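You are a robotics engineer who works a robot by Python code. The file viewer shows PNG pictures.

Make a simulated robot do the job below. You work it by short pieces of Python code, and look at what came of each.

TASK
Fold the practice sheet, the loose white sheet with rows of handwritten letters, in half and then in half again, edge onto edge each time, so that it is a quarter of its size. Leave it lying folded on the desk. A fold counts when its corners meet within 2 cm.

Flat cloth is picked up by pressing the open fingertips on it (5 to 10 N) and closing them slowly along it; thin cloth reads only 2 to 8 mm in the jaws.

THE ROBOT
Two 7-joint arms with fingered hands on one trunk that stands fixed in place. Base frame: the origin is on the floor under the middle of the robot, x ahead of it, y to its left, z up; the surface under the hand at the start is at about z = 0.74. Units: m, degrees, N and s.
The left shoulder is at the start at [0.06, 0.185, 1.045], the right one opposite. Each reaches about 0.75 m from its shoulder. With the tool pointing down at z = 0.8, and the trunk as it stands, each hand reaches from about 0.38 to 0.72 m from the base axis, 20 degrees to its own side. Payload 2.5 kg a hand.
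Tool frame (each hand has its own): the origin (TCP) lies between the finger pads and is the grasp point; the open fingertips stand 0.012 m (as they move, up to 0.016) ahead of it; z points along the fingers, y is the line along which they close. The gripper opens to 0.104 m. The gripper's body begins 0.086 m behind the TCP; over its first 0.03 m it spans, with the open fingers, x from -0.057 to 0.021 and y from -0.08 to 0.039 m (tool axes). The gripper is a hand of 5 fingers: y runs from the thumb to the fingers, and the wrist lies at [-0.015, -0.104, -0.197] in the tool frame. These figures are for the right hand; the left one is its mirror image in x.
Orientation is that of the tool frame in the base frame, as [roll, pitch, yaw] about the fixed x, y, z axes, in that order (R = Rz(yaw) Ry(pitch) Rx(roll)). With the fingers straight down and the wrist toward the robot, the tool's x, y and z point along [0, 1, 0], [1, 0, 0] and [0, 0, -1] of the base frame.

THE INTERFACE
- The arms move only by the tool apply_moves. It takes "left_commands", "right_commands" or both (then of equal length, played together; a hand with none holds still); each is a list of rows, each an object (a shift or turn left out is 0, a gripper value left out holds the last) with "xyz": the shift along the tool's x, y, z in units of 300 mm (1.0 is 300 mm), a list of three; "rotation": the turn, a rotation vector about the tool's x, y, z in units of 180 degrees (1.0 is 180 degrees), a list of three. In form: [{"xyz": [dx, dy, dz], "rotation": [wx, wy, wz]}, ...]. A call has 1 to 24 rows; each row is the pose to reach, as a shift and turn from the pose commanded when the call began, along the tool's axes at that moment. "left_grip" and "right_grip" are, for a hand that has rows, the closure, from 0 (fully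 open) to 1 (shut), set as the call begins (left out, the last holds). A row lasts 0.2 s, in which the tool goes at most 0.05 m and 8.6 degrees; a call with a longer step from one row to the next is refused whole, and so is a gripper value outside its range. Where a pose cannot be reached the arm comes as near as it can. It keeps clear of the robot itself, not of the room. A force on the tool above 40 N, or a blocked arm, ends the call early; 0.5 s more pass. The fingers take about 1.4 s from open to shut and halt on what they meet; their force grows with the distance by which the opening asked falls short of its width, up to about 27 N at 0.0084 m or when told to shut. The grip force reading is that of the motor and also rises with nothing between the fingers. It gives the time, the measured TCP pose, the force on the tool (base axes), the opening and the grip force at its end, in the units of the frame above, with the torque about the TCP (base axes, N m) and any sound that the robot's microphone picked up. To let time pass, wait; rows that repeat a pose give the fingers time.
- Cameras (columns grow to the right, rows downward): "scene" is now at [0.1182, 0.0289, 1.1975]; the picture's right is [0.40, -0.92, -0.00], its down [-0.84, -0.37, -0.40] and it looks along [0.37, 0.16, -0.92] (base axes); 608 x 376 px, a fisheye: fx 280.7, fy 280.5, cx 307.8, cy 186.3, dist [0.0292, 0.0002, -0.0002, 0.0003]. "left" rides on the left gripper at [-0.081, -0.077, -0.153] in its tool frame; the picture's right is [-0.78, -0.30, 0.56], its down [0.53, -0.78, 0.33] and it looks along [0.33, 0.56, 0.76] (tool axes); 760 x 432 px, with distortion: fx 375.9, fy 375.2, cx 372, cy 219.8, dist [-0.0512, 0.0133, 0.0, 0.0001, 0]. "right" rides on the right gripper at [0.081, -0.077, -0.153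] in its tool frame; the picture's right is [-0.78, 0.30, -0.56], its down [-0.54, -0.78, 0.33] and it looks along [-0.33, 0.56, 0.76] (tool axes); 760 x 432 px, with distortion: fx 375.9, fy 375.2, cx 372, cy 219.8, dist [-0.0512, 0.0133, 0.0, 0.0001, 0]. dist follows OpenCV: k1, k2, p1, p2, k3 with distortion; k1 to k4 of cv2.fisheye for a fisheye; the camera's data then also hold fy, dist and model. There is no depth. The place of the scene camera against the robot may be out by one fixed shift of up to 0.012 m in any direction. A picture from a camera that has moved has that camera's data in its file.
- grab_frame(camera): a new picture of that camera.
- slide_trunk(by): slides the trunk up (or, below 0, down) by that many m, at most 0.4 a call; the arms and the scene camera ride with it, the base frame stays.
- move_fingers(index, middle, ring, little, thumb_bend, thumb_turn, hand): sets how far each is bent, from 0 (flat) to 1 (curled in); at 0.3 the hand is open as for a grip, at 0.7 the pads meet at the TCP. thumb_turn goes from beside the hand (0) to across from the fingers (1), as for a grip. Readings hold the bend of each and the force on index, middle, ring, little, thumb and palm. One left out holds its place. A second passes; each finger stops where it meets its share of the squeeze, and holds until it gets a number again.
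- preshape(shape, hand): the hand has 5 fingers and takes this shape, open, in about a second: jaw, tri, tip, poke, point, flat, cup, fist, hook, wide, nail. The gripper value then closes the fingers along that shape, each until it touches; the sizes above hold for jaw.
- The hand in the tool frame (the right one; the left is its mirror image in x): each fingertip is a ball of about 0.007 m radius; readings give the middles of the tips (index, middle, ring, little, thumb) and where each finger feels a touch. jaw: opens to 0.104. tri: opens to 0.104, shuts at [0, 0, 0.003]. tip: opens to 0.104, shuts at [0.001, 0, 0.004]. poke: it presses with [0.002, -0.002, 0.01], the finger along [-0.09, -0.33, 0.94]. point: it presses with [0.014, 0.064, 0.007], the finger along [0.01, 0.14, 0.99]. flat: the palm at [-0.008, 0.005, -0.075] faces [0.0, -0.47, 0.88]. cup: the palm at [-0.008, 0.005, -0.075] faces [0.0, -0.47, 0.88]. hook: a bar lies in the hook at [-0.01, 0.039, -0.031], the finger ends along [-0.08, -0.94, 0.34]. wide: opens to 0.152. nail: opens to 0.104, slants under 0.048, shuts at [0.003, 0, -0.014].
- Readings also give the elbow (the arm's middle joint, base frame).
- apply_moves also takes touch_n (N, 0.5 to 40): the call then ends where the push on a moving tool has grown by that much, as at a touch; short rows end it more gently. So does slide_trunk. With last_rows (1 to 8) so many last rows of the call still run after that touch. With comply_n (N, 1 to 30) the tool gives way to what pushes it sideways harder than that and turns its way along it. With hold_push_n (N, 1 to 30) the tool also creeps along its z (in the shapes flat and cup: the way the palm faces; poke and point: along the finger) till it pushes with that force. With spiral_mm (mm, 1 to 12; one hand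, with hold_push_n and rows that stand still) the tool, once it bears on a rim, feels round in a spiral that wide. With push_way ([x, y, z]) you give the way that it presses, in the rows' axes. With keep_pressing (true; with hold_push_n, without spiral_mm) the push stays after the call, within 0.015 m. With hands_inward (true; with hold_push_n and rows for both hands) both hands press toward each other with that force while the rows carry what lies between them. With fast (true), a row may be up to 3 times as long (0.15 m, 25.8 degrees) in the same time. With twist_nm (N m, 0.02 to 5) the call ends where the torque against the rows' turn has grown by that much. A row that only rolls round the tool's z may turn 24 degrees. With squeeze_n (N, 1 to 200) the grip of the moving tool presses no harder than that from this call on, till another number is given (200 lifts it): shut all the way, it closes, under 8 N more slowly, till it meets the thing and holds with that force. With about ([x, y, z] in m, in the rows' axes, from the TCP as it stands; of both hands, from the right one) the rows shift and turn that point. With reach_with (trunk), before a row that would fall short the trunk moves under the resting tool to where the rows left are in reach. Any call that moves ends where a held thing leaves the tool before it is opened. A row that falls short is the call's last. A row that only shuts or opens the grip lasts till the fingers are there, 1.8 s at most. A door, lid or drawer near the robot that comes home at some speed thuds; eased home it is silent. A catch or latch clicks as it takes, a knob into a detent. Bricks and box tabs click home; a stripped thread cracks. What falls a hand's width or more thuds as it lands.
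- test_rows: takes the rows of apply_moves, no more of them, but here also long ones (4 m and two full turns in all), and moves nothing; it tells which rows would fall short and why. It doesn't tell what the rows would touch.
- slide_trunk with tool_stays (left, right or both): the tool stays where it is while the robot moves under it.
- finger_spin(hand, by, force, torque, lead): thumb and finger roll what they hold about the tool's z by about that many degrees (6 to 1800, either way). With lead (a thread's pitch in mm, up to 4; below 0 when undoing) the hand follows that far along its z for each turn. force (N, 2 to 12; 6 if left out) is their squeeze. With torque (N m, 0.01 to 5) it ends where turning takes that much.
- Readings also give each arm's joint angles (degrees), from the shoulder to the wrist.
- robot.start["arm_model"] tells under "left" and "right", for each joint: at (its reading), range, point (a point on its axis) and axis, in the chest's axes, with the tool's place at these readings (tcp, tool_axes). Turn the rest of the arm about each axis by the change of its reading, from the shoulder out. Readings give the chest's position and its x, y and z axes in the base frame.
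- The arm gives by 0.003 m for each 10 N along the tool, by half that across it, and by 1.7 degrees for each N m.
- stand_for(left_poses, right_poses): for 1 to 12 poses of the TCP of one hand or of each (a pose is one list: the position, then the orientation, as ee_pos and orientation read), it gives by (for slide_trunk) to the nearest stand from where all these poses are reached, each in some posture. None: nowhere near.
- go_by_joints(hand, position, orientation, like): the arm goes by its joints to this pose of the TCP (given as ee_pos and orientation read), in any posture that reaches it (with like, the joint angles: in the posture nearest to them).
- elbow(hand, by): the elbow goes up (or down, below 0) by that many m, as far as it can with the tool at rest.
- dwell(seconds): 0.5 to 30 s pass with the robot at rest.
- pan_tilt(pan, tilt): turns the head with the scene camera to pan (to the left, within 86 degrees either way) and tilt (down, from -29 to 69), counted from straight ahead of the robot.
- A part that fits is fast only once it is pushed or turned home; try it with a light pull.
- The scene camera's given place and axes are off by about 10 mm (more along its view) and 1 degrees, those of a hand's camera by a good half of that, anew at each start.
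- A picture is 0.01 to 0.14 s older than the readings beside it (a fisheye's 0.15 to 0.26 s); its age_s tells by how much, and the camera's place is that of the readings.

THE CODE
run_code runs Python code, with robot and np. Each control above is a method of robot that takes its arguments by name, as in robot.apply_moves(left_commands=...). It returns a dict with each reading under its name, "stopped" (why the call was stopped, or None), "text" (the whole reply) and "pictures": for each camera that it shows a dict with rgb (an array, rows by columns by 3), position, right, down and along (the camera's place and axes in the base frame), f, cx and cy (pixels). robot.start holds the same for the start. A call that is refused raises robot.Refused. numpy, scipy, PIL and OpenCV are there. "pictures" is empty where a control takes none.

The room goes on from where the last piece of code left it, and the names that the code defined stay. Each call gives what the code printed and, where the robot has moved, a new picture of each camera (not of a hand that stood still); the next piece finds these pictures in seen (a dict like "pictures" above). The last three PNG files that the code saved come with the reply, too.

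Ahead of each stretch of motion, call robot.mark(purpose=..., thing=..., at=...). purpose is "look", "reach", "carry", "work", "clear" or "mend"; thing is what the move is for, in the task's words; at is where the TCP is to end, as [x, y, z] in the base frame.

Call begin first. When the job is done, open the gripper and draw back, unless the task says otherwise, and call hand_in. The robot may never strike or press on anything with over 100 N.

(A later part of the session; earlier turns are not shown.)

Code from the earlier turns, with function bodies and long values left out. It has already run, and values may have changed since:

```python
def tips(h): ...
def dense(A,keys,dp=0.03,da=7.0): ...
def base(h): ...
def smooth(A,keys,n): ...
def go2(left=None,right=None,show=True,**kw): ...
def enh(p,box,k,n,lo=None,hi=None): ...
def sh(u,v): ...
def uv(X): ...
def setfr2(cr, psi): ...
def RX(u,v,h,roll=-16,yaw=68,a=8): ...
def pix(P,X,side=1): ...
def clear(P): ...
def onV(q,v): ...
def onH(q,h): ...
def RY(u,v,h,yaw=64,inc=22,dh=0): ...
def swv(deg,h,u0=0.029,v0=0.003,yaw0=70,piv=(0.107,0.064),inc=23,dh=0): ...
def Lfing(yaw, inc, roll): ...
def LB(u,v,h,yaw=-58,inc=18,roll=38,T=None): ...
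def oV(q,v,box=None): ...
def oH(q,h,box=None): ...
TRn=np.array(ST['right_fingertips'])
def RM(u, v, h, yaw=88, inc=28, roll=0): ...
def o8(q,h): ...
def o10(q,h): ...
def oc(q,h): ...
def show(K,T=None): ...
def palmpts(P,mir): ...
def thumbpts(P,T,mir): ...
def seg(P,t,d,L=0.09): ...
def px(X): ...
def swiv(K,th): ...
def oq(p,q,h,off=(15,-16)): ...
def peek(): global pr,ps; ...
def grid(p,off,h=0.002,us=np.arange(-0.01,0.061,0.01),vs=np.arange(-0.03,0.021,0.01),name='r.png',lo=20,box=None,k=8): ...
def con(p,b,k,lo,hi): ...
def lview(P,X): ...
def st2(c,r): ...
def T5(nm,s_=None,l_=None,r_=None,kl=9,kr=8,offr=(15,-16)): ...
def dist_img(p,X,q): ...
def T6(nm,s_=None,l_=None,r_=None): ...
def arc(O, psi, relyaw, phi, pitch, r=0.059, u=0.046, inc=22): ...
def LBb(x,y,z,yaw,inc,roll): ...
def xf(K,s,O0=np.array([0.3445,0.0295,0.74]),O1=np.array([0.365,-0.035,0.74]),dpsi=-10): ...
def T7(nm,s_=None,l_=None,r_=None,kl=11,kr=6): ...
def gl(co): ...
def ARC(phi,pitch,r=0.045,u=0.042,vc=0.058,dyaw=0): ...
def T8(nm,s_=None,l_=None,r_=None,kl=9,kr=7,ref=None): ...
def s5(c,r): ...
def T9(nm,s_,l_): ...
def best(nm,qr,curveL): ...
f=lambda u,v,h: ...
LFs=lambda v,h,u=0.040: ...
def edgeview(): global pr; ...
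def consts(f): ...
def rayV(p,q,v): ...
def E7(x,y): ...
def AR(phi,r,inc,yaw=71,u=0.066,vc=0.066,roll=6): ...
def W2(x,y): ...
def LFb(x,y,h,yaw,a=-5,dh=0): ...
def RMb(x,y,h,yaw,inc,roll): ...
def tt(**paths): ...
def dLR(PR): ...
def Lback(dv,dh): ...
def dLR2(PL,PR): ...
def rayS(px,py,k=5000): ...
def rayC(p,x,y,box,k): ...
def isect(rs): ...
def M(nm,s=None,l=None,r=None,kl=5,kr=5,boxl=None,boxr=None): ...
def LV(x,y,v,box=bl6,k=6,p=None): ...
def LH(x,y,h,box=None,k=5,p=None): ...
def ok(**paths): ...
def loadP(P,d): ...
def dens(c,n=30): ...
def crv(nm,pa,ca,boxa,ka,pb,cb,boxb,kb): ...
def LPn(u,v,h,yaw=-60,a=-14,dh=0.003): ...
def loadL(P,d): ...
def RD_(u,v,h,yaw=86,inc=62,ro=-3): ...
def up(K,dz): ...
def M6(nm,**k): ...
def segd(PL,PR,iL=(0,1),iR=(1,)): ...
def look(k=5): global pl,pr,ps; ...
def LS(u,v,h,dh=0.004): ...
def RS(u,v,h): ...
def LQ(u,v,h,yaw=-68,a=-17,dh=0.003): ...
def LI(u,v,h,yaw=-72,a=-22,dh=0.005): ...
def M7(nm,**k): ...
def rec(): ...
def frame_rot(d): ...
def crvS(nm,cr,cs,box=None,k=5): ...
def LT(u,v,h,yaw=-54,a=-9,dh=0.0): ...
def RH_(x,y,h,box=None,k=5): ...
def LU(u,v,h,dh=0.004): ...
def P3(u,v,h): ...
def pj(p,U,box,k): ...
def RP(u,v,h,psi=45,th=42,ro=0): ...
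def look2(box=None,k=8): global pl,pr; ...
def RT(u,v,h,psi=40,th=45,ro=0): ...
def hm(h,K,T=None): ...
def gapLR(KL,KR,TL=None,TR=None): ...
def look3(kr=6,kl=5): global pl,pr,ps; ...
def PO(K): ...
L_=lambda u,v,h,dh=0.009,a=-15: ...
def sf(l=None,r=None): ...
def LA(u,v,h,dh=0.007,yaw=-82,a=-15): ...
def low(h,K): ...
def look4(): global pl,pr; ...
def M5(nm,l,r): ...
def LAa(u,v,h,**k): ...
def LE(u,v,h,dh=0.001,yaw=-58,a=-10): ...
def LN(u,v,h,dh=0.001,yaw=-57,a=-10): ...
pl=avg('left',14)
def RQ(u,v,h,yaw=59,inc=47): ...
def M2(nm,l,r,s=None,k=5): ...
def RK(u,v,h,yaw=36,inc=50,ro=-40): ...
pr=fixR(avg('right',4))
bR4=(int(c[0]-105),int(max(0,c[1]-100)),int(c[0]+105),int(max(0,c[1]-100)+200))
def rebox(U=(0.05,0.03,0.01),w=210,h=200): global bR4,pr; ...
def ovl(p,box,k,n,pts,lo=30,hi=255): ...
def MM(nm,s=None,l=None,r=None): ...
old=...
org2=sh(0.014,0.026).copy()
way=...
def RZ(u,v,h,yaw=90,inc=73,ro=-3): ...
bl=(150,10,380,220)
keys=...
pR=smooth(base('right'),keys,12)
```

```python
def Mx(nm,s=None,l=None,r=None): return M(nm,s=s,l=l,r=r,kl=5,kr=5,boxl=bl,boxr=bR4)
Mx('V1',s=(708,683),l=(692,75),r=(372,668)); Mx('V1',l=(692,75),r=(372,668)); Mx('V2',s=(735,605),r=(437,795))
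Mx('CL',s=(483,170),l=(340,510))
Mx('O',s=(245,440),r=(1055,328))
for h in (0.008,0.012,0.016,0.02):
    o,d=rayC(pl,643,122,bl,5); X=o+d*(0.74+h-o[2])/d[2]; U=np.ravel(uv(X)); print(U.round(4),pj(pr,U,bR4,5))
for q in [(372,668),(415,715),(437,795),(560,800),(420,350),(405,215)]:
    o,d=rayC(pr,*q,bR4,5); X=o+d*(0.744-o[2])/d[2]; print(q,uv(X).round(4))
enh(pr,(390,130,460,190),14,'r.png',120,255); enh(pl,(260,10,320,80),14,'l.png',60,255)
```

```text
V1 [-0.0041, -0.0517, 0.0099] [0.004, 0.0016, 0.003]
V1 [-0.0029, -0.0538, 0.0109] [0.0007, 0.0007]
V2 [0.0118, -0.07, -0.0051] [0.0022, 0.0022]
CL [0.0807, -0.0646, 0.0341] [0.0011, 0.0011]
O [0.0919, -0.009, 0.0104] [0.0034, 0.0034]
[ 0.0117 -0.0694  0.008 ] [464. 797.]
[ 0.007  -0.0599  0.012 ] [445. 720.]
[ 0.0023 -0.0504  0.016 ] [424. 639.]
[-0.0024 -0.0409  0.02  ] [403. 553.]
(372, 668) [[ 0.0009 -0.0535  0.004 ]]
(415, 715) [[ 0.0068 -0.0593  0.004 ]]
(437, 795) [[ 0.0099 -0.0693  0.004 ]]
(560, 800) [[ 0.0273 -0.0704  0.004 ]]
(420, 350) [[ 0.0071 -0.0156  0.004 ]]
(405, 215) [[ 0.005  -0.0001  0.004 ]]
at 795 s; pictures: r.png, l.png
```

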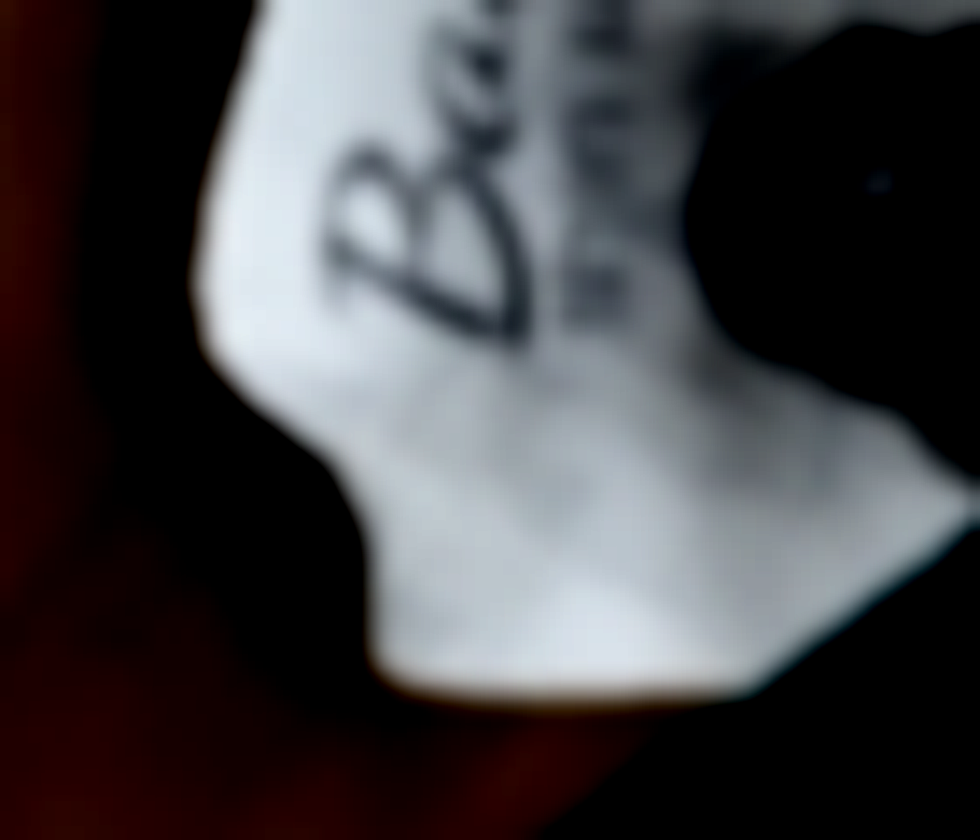

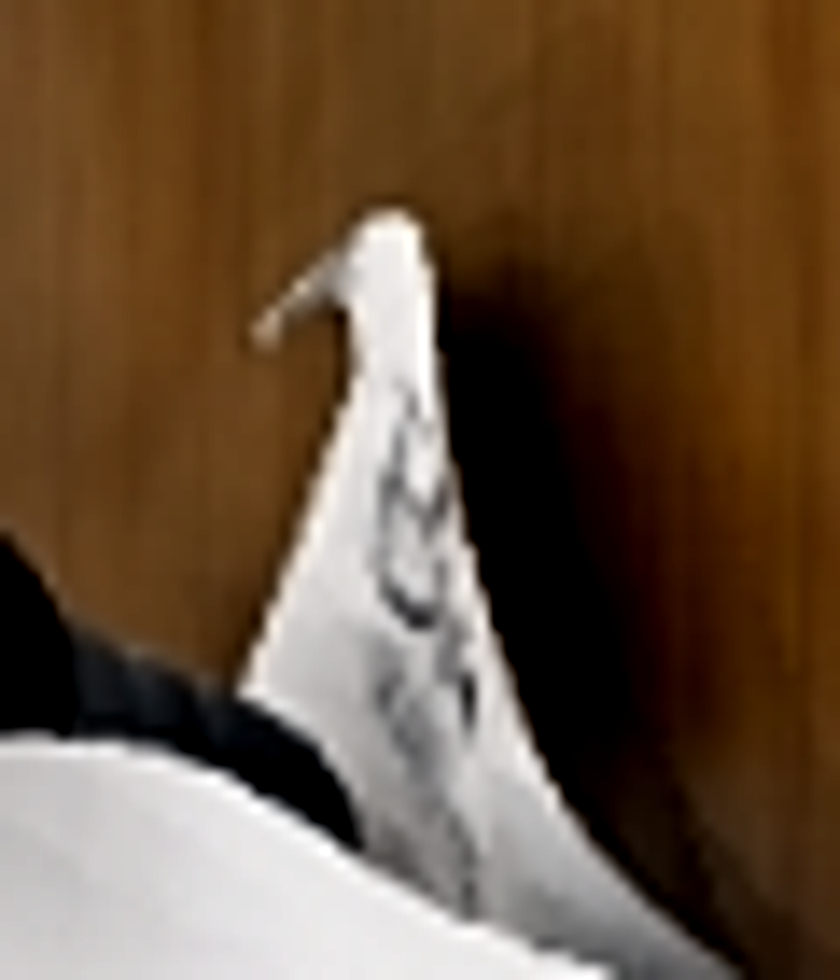

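```python
def dg(t,h): return RZ(0.004+0.81*t,-0.0605+0.59*t,h)
keys=[dg(0.019,0.0075),dg(0.010,0.0072),dg(0.002,0.0068),dg(-0.003,0.0062)]
pR=smooth(base('right'),keys,14)
ok(right=pR)
robot.mark(purpose='mend',thing='practice sheet',at=list(map(float,pR[-1][0])))
r=go2(right=pR)
rebox((0.02,-0.05,0.01),230,220)
look3(kr=5)
```

```text
stopped: None t 798.0 chest [0.0035, 0.0017, 1.0528]
right [0.4495, -0.1062, 0.7899] [-146.0, 0.7, -177.0] F [0.5, 0.0, -0.4] w 0.0987 g 0.0 ff [0.0, 0.0, 0.1, 0.0, 0.0, 0.0] q [69.0, 24.3, -67.1, 86.0, -109.4, 98.8, 143.0]
(363, 19, 593, 239)
R [[0.0019, -0.0614, 0.0065]] L [[0.0176, 0.0109, 0.0071], [0.0428, 0.0065, 0.0078]]
at 798 s; pictures: scene, right, r.png, s.png, l.png
```

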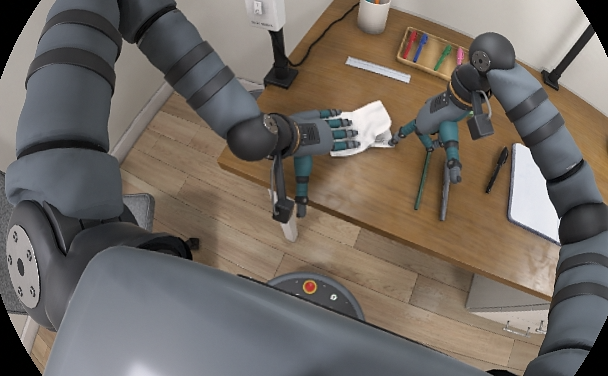

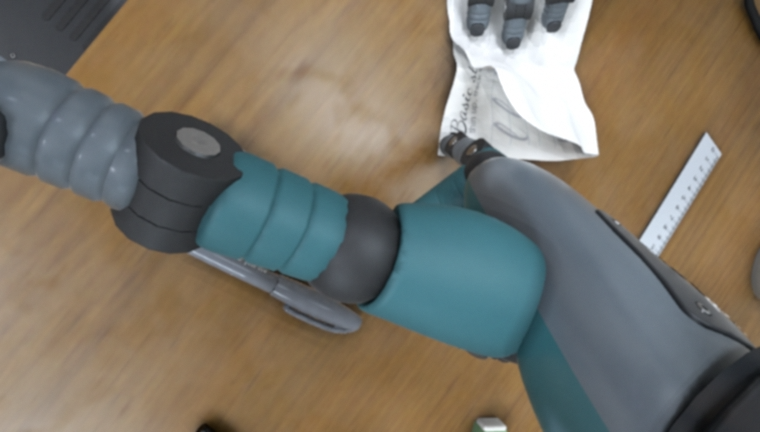

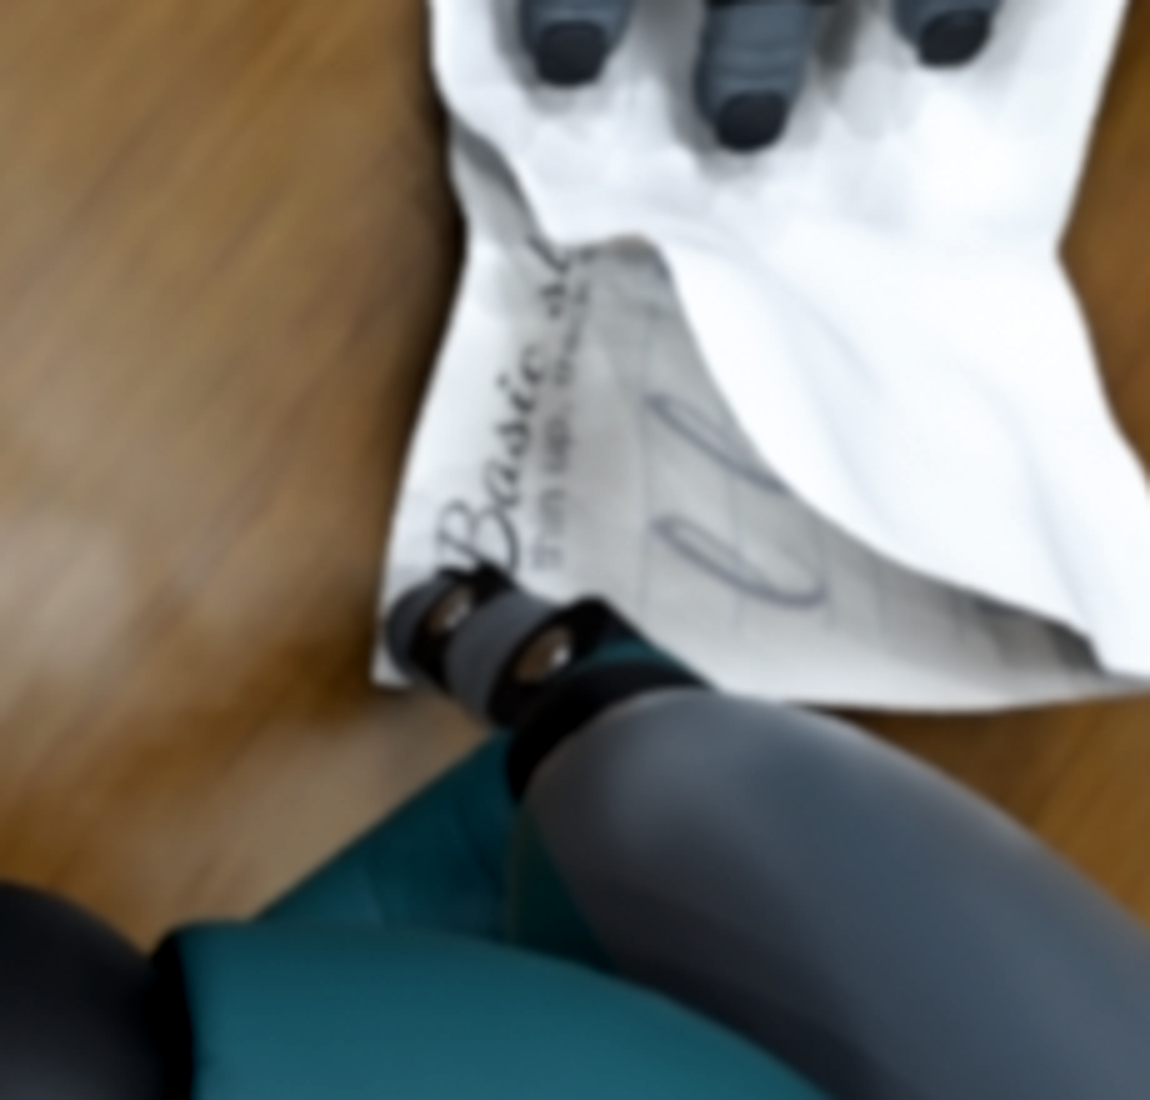

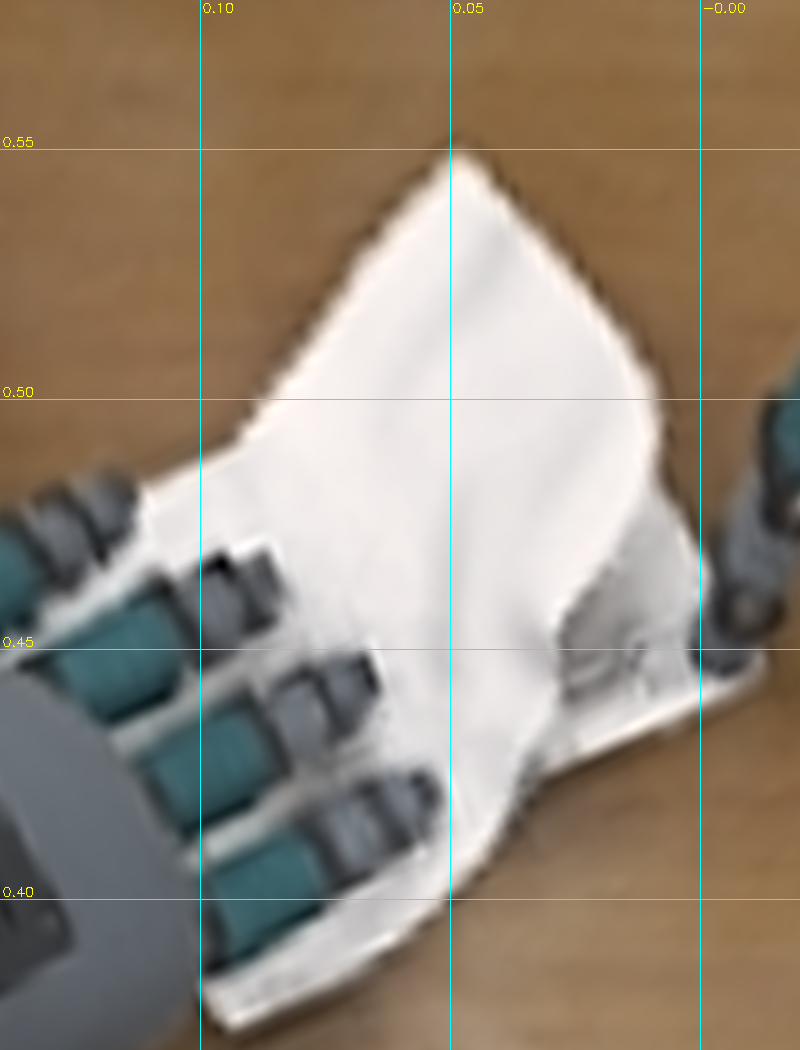

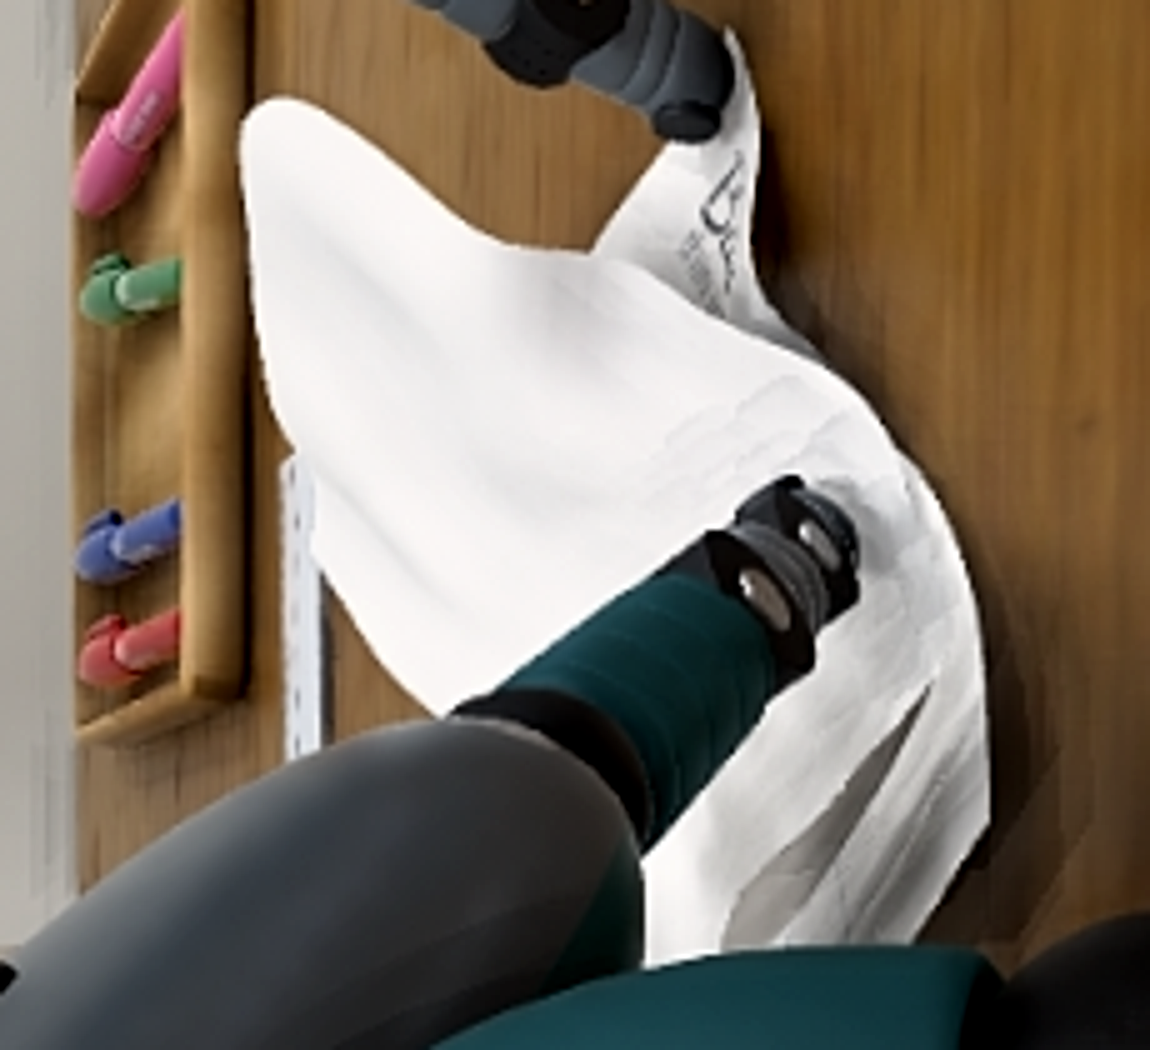

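```python
pR=[dg(-0.004,0.0055),dg(-0.0055,0.0048),dg(-0.0055,0.0048),dg(-0.0055,0.009)]
keys=[RZ(-0.004,-0.063,0.020),RZ(-0.016,-0.056,0.036),RZ(-0.024,-0.032,0.050),RZ(-0.012,-0.006,0.056),RZ(0.012,-0.002,0.053),RZ(0.022,-0.004,0.048)]
pR+=smooth(pR[-1],keys,20)
ok(right=pR)
print(min(gapLR(base('left'),b) for b in pR))
robot.mark(purpose='reach',thing='practice sheet',at=list(map(float,pR[-1][0])))
r=go2(right=pR)
rebox((0.03,-0.02,0.03),230,220)
look3(kr=5)
```

```text
(np.float64(0.0267), [0.039, 0.023, 0.016], [0.023, -0.004, 0.048])
stopped: None t 803.3 chest [0.0042, 0.0005, 1.0524]
right [0.4295, -0.0478, 0.8325] [-145.8, 0.6, -177.1] F [0.0, 0.3, 0.3] w 0.0987 g 0.1 ff [0.0, 0.0, 0.1, 0.0, 0.0, 0.1] q [78.5, 17.1, -73.2, 86.9, -101.4, 99.6, 154.1]
(330, 62, 560, 282)
R [[0.0228, -0.0038, 0.0487]] L [[0.0174, 0.011, 0.0071], [0.0422, 0.0061, 0.0069]]
at 803 s; pictures: scene, right, r.png, s.png, l.png
```

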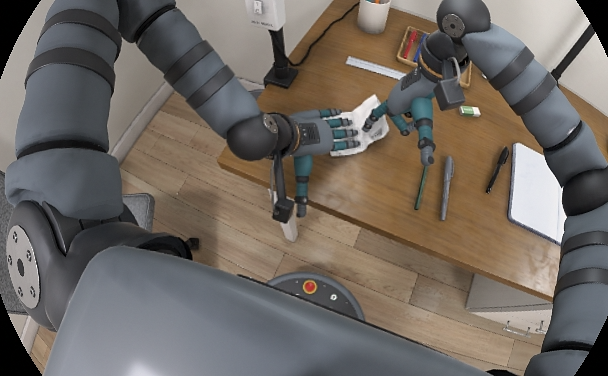

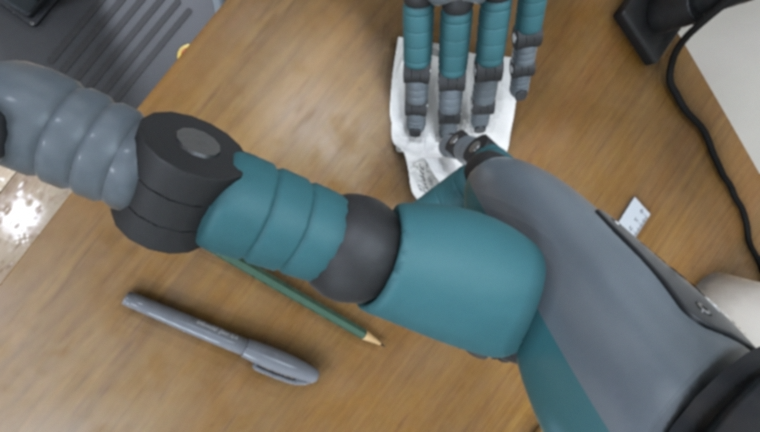

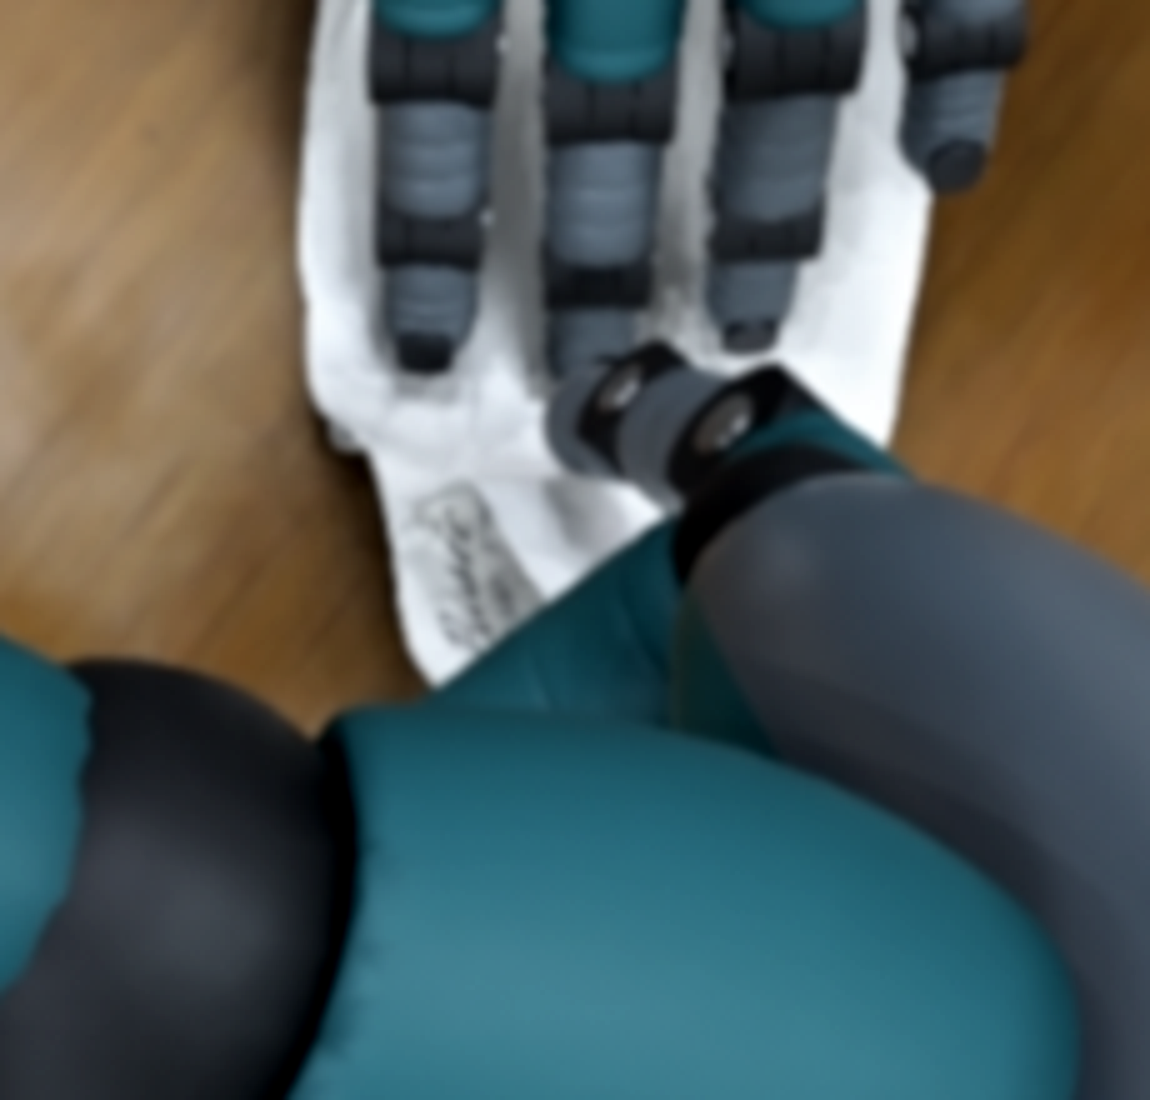

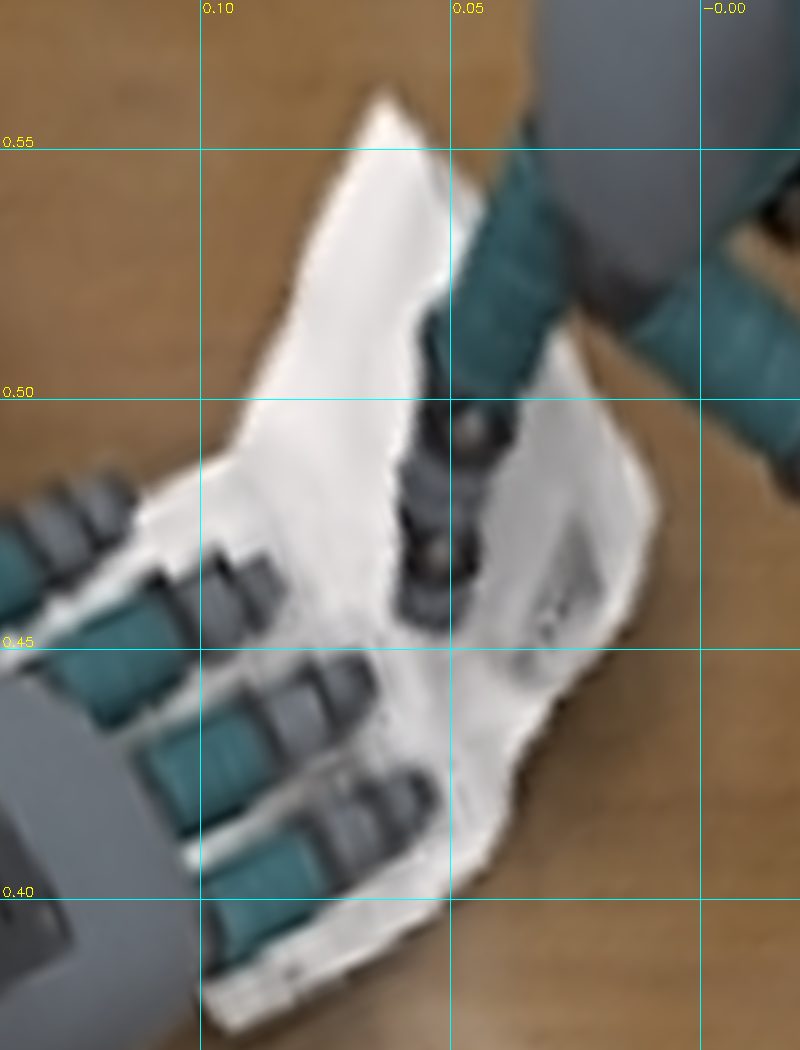

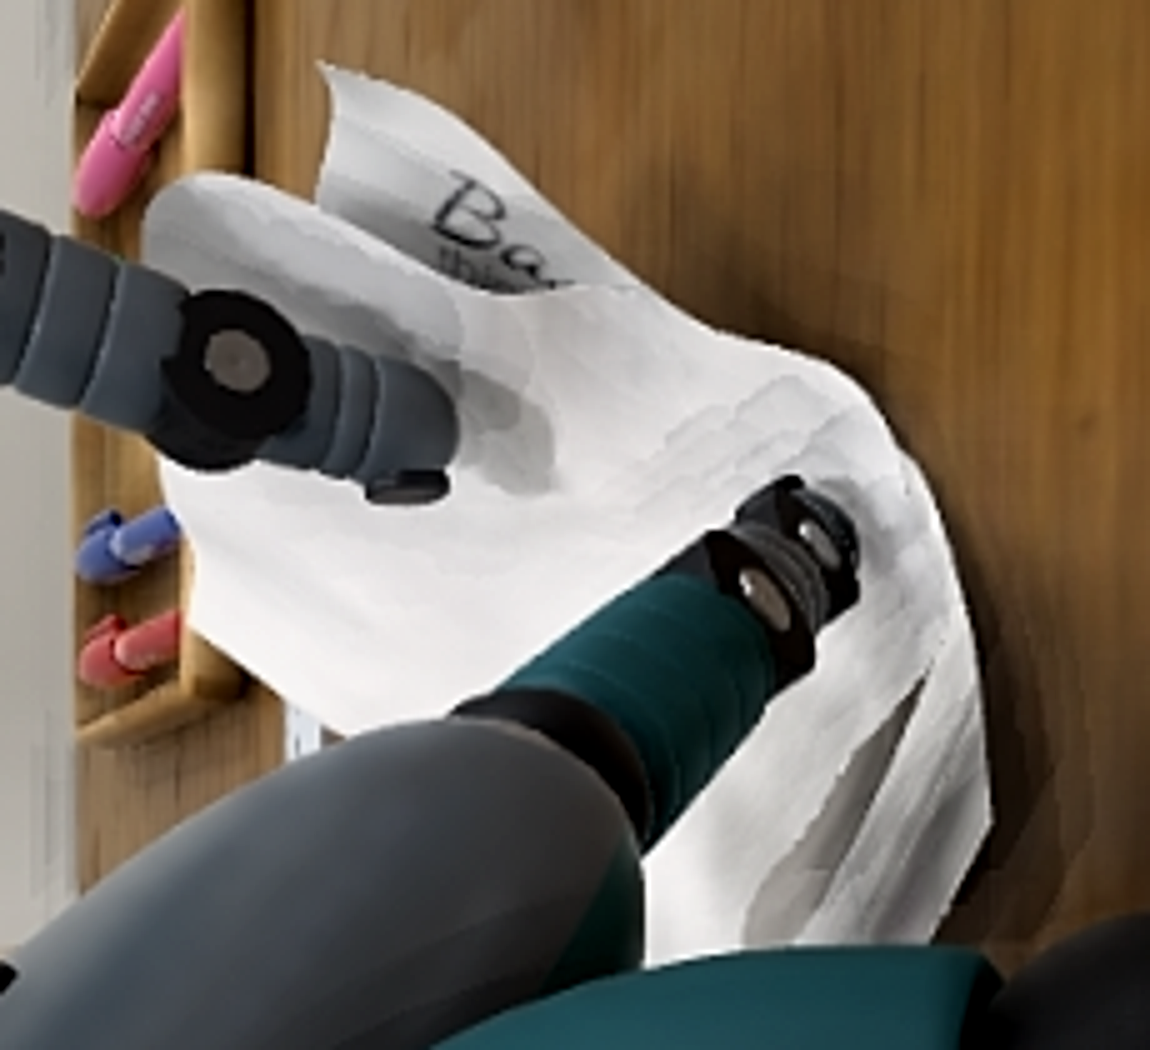

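```python
bR6=(380,0,560,200)
enh(pr,bR6,6,'r.png',20,255)
Mx('LL',s=(658,508),l=(318,62))
Mx('LR',s=(232,1032),l=(992,822))
Mx('CL',s=(385,90),l=(190,630))
for U in [(-0.004,0.071,0.017),(0.09,0.074,0.02),(0.09,0.074,0.03),(0.09,0.06,0.02),(0.09,0.003,0.01)]: print(U,pj(pr,U,bR6,6))
```

```text
LL [-0.001, -0.0372, 0.0568] [0.0002, 0.0002]
LR [-0.0036, 0.0704, 0.016] [0.0003, 0.0003]
CL [0.0893, -0.0476, 0.0548] [0.0008, 0.0008]
(-0.004, 0.071, 0.017) [ 69. 193.]
(0.09, 0.074, 0.02) [804. 237.]
(0.09, 0.074, 0.03) [861. 213.]
(0.09, 0.06, 0.02) [799. 359.]
(0.09, 0.003, 0.01) [725. 839.]
at 803 s; pictures: r.png
```

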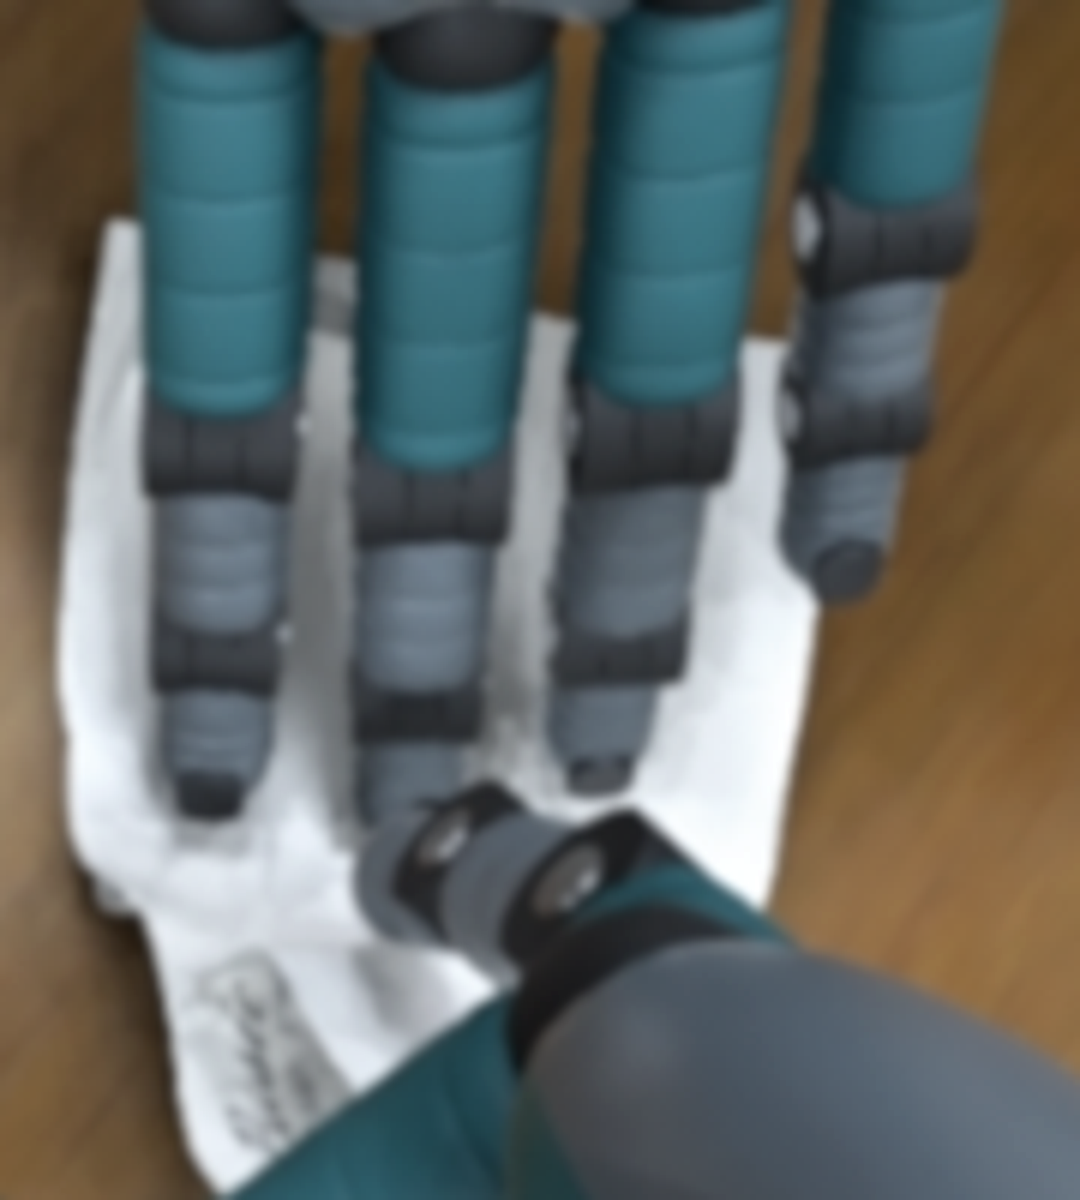

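```python
for t in tips('left')[:4]:
    U=np.ravel(uv(t)); print(U.round(4),pj(pr,U,bR6,6))
for name,q in dict(LR=(110,220),e1=(335,258),e2=(555,318),e3=(765,342),CR=(850,350),far1=(818,605),far2=(772,900)).items():
    out=[]
    for h in (0.005,0.012,0.02,0.028):
        o,d=rayC(pr,*q,bR6,6); X=o+d*(0.74+h-o[2])/d[2]; out.append((np.ravel(uv(X))*1000).round().tolist())
    print(name,out)
print(uv(pr['position']))
crvS('base far',[(818,605),(800,720),(785,820),(772,900)],[(255,385),(230,452),(180,480),(135,505),(80,540)],bR6,6)
```

```text
[0.0174 0.011  0.0071] [204. 766.]
[0.0422 0.0061 0.0069] [387. 810.]
[0.06   0.0126 0.0218] [583. 751.]
[0.0729 0.0327 0.0456] [814. 550.]
LR [[6.0, 73.0, 5.0], [3.0, 70.0, 12.0], [-0.0, 68.0, 20.0], [-4.0, 65.0, 28.0]]
e1 [[35.0, 71.0, 5.0], [31.0, 69.0, 12.0], [27.0, 66.0, 20.0], [23.0, 63.0, 28.0]]
e2 [[65.0, 66.0, 5.0], [61.0, 64.0, 12.0], [56.0, 62.0, 20.0], [50.0, 59.0, 28.0]]
e3 [[97.0, 66.0, 5.0], [91.0, 64.0, 12.0], [85.0, 62.0, 20.0], [79.0, 59.0, 28.0]]
CR [[110.0, 66.0, 5.0], [104.0, 64.0, 12.0], [98.0, 62.0, 20.0], [91.0, 59.0, 28.0]]
far1 [[107.0, 34.0, 5.0], [101.0, 33.0, 12.0], [95.0, 31.0, 20.0], [88.0, 30.0, 28.0]]
far2 [[102.0, -5.0, 5.0], [96.0, -5.0, 12.0], [90.0, -5.0, 20.0], [84.0, -5.0, 28.0]]
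[[-0.1005 -0.0098  0.2599]]
base far [[0.0362, 0.019, 0.0914, 0.0003], [0.0493, 0.0112, 0.0734, 0.0003], [0.0635, 0.0029, 0.0541, 0.0004], [0.0772, -0.0052, 0.0354, 0.0004]]
at 803 s; pictures: none, as the robot has not moved
```

```python
keys=[RZ(0.023,-0.010,0.040),RZ(0.022,-0.020,0.028),RZ(0.021,-0.026,0.016),RZ(0.019,-0.029,0.0085),RZ(0.016,-0.034,0.0068)]
pR=smooth(base('right'),keys,14)
ok(right=pR)
print(min(gapLR(base('left'),b) for b in pR))
robot.mark(purpose='mend',thing='practice sheet',at=list(map(float,pR[-1][0])))
r=go2(right=pR)
rebox((0.03,-0.02,0.01),230,220)
look3(kr=5)
```

```text
(np.float64(0.0199), [0.018, 0.011, 0.006], [0.022, -0.023, 0.023])
stopped: None t 806.5 chest [0.0042, 0.0003, 1.0525]
right [0.4417, -0.0751, 0.7897] [-146.1, 0.7, -177.1] F [0.9, 0.7, 1.2] w 0.0987 g 0.0 ff [0.0, 0.0, 0.0, 0.0, 0.0, 0.1] q [74.2, 21.3, -75.2, 85.3, -104.7, 94.4, 148.3]
(358, 15, 588, 235)
R [[0.0154, -0.032, 0.0077]] L [[0.0172, 0.011, 0.0071], [0.0421, 0.0061, 0.0069]]
at 806 s; pictures: scene, right, r.png, s.png, l.png
```

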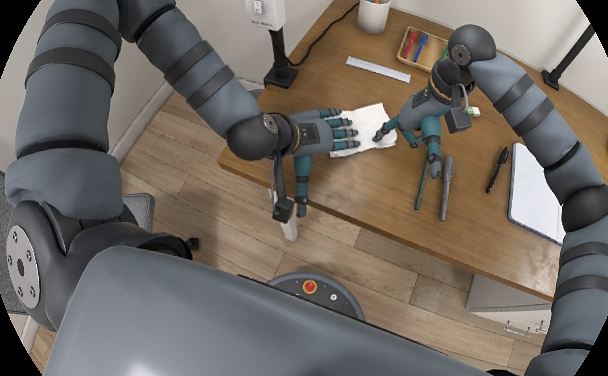

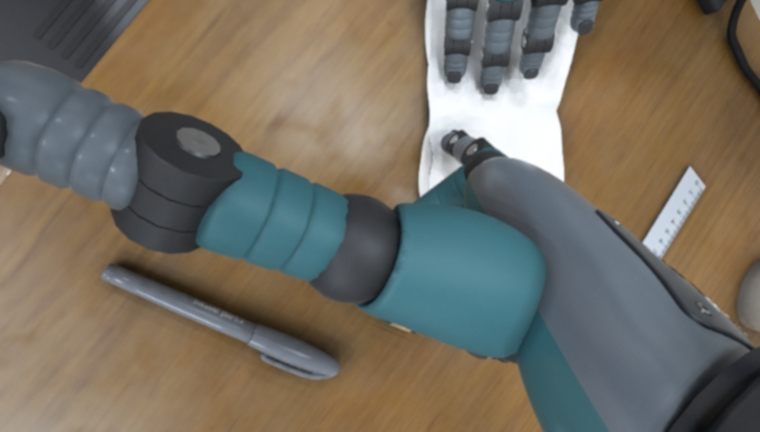

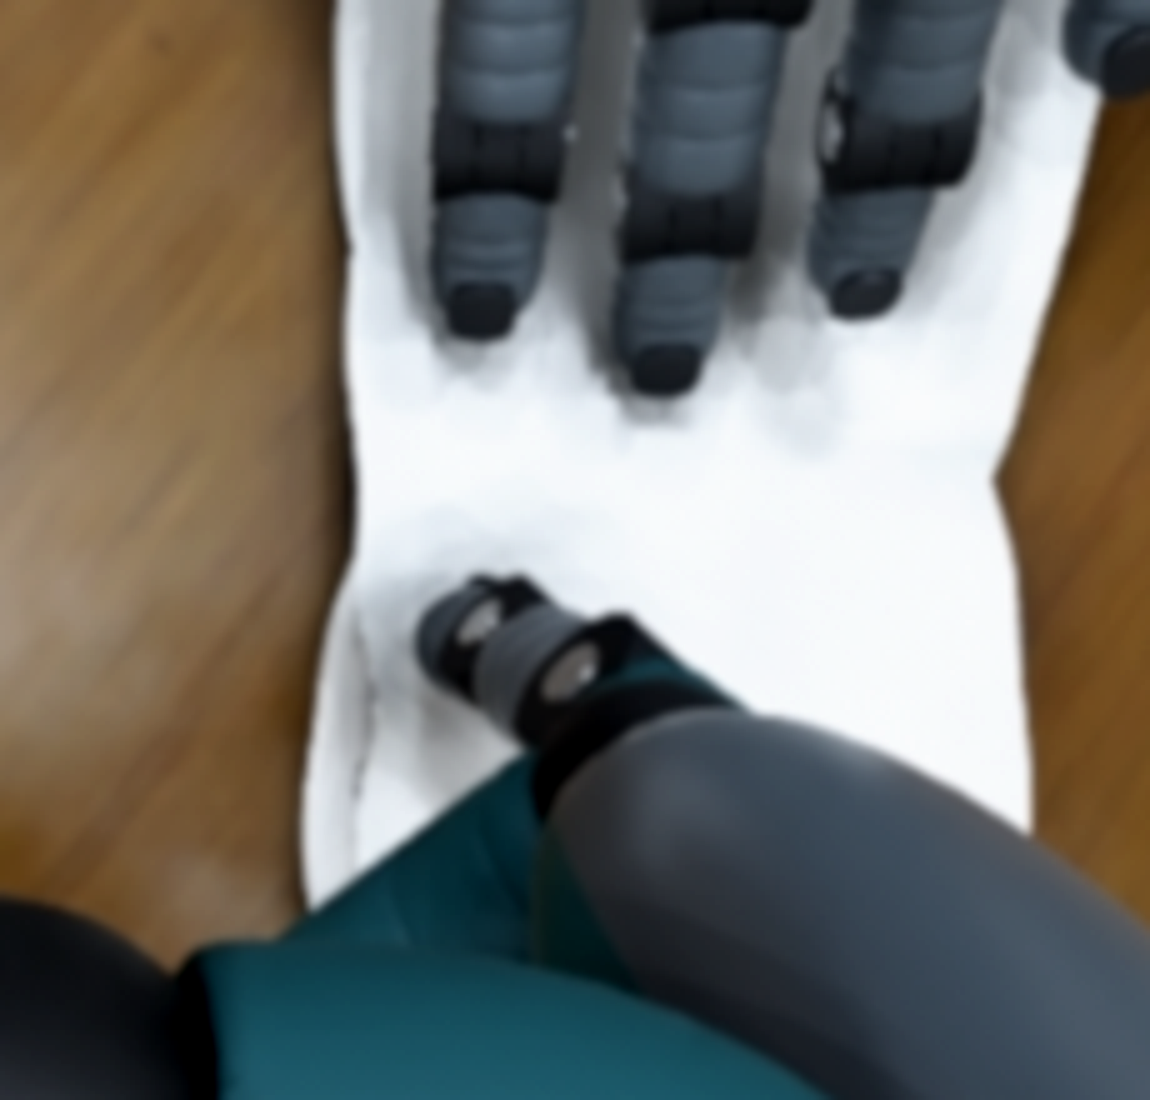

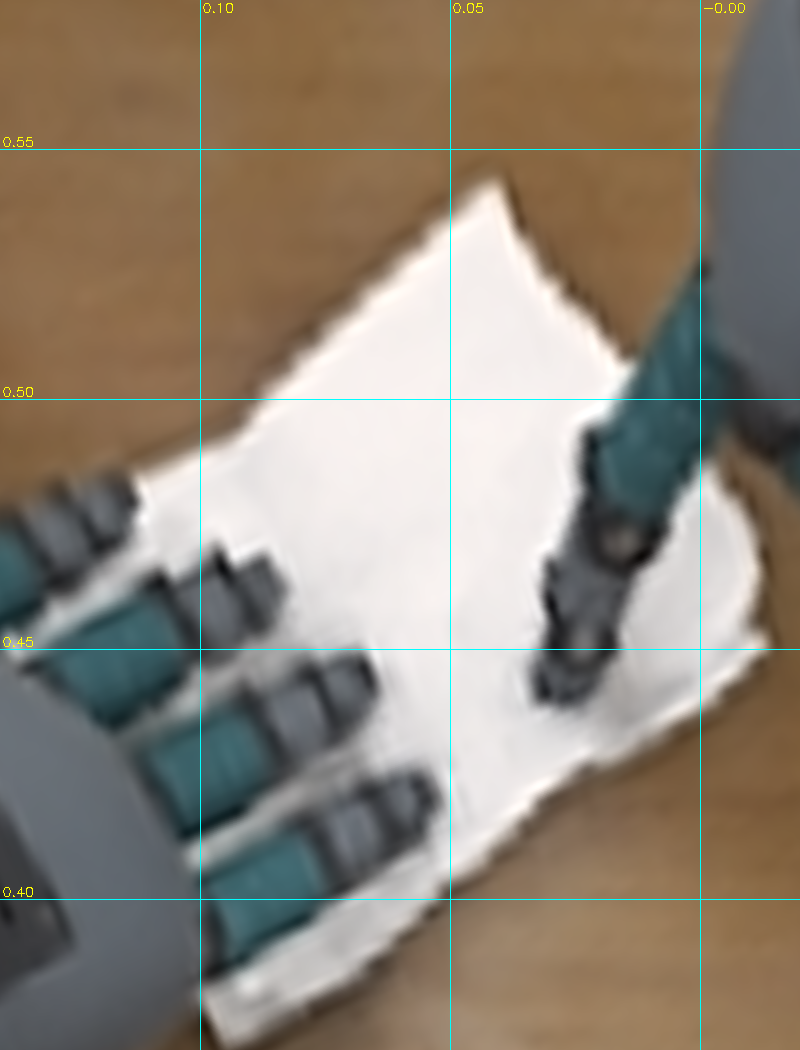

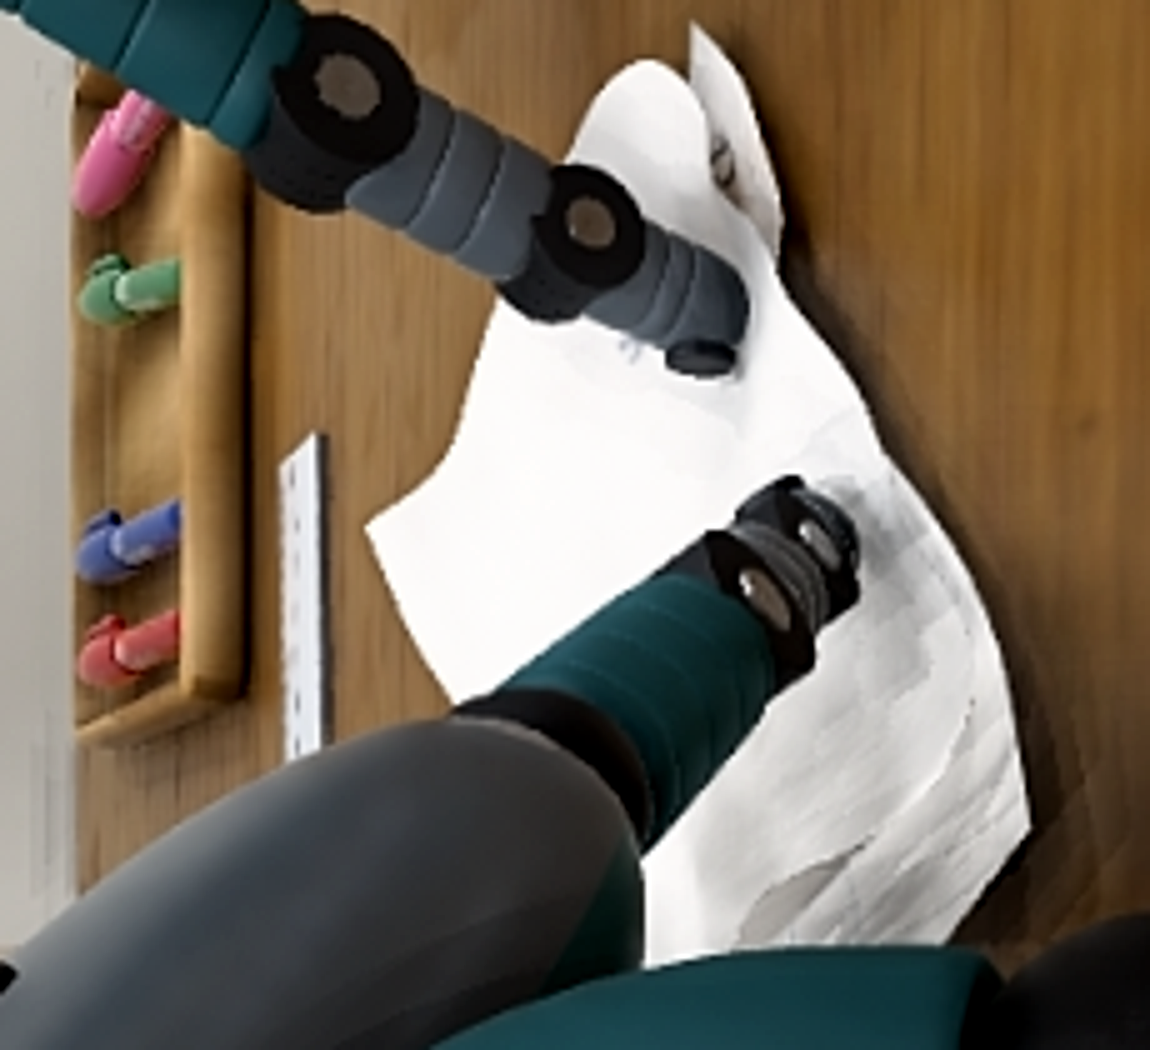

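```python
for yaw,inc in [(100,45),(110,45),(120,45),(110,52),(120,52),(125,40)]:
    f=lambda u,v,h: RD_(u,v,h,yaw,inc,-3)
    keys=[RZ(0.012,-0.045,0.0075),RZ(0.018,-0.085,0.010),f(0.022,-0.08,0.018),f(0.024,-0.03,0.012),f(0.024,-0.008,0.011),f(0.024,0.018,0.035),f(0.085,-0.008,0.012),f(0.085,0.018,0.035)]
    pth=dense(base('right'),keys,dp=0.045,da=8)
    print(yaw,inc,len(pth),tt(right=pth[:24])[:100],[low('right',k) for k in keys[2:]],gapLR(base('left'),keys[5])[0])
```

```text
100 45 13 every row is in reach [0.021, 0.015, 0.014, 0.038, 0.015, 0.038] 0.0062
110 45 14 every row is in reach [0.021, 0.015, 0.014, 0.038, 0.015, 0.038] 0.0062
120 45 15 right hand would fall short: row 14 (row 14: the arm is stretched; short by 0.015 m and 0.0 degrees; [0.021, 0.015, 0.014, 0.038, 0.015, 0.038] 0.0062
110 52 13 every row is in reach [0.034, 0.028, 0.027, 0.051, 0.028, 0.051] 0.0061
120 52 14 right hand would fall short: row 13 (row 13: the arm is stretched; short by 0.006 m and 0.0 degrees; [0.034, 0.028, 0.027, 0.051, 0.028, 0.051] 0.0061
125 40 15 right hand would fall short: row 8, 9, 13, 14, 15 (row 8: the arm is stretched; short by 0.015 m and [0.011, 0.005, 0.004, 0.028, 0.005, 0.028] 0.0063
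at 806 s; pictures: scene
```

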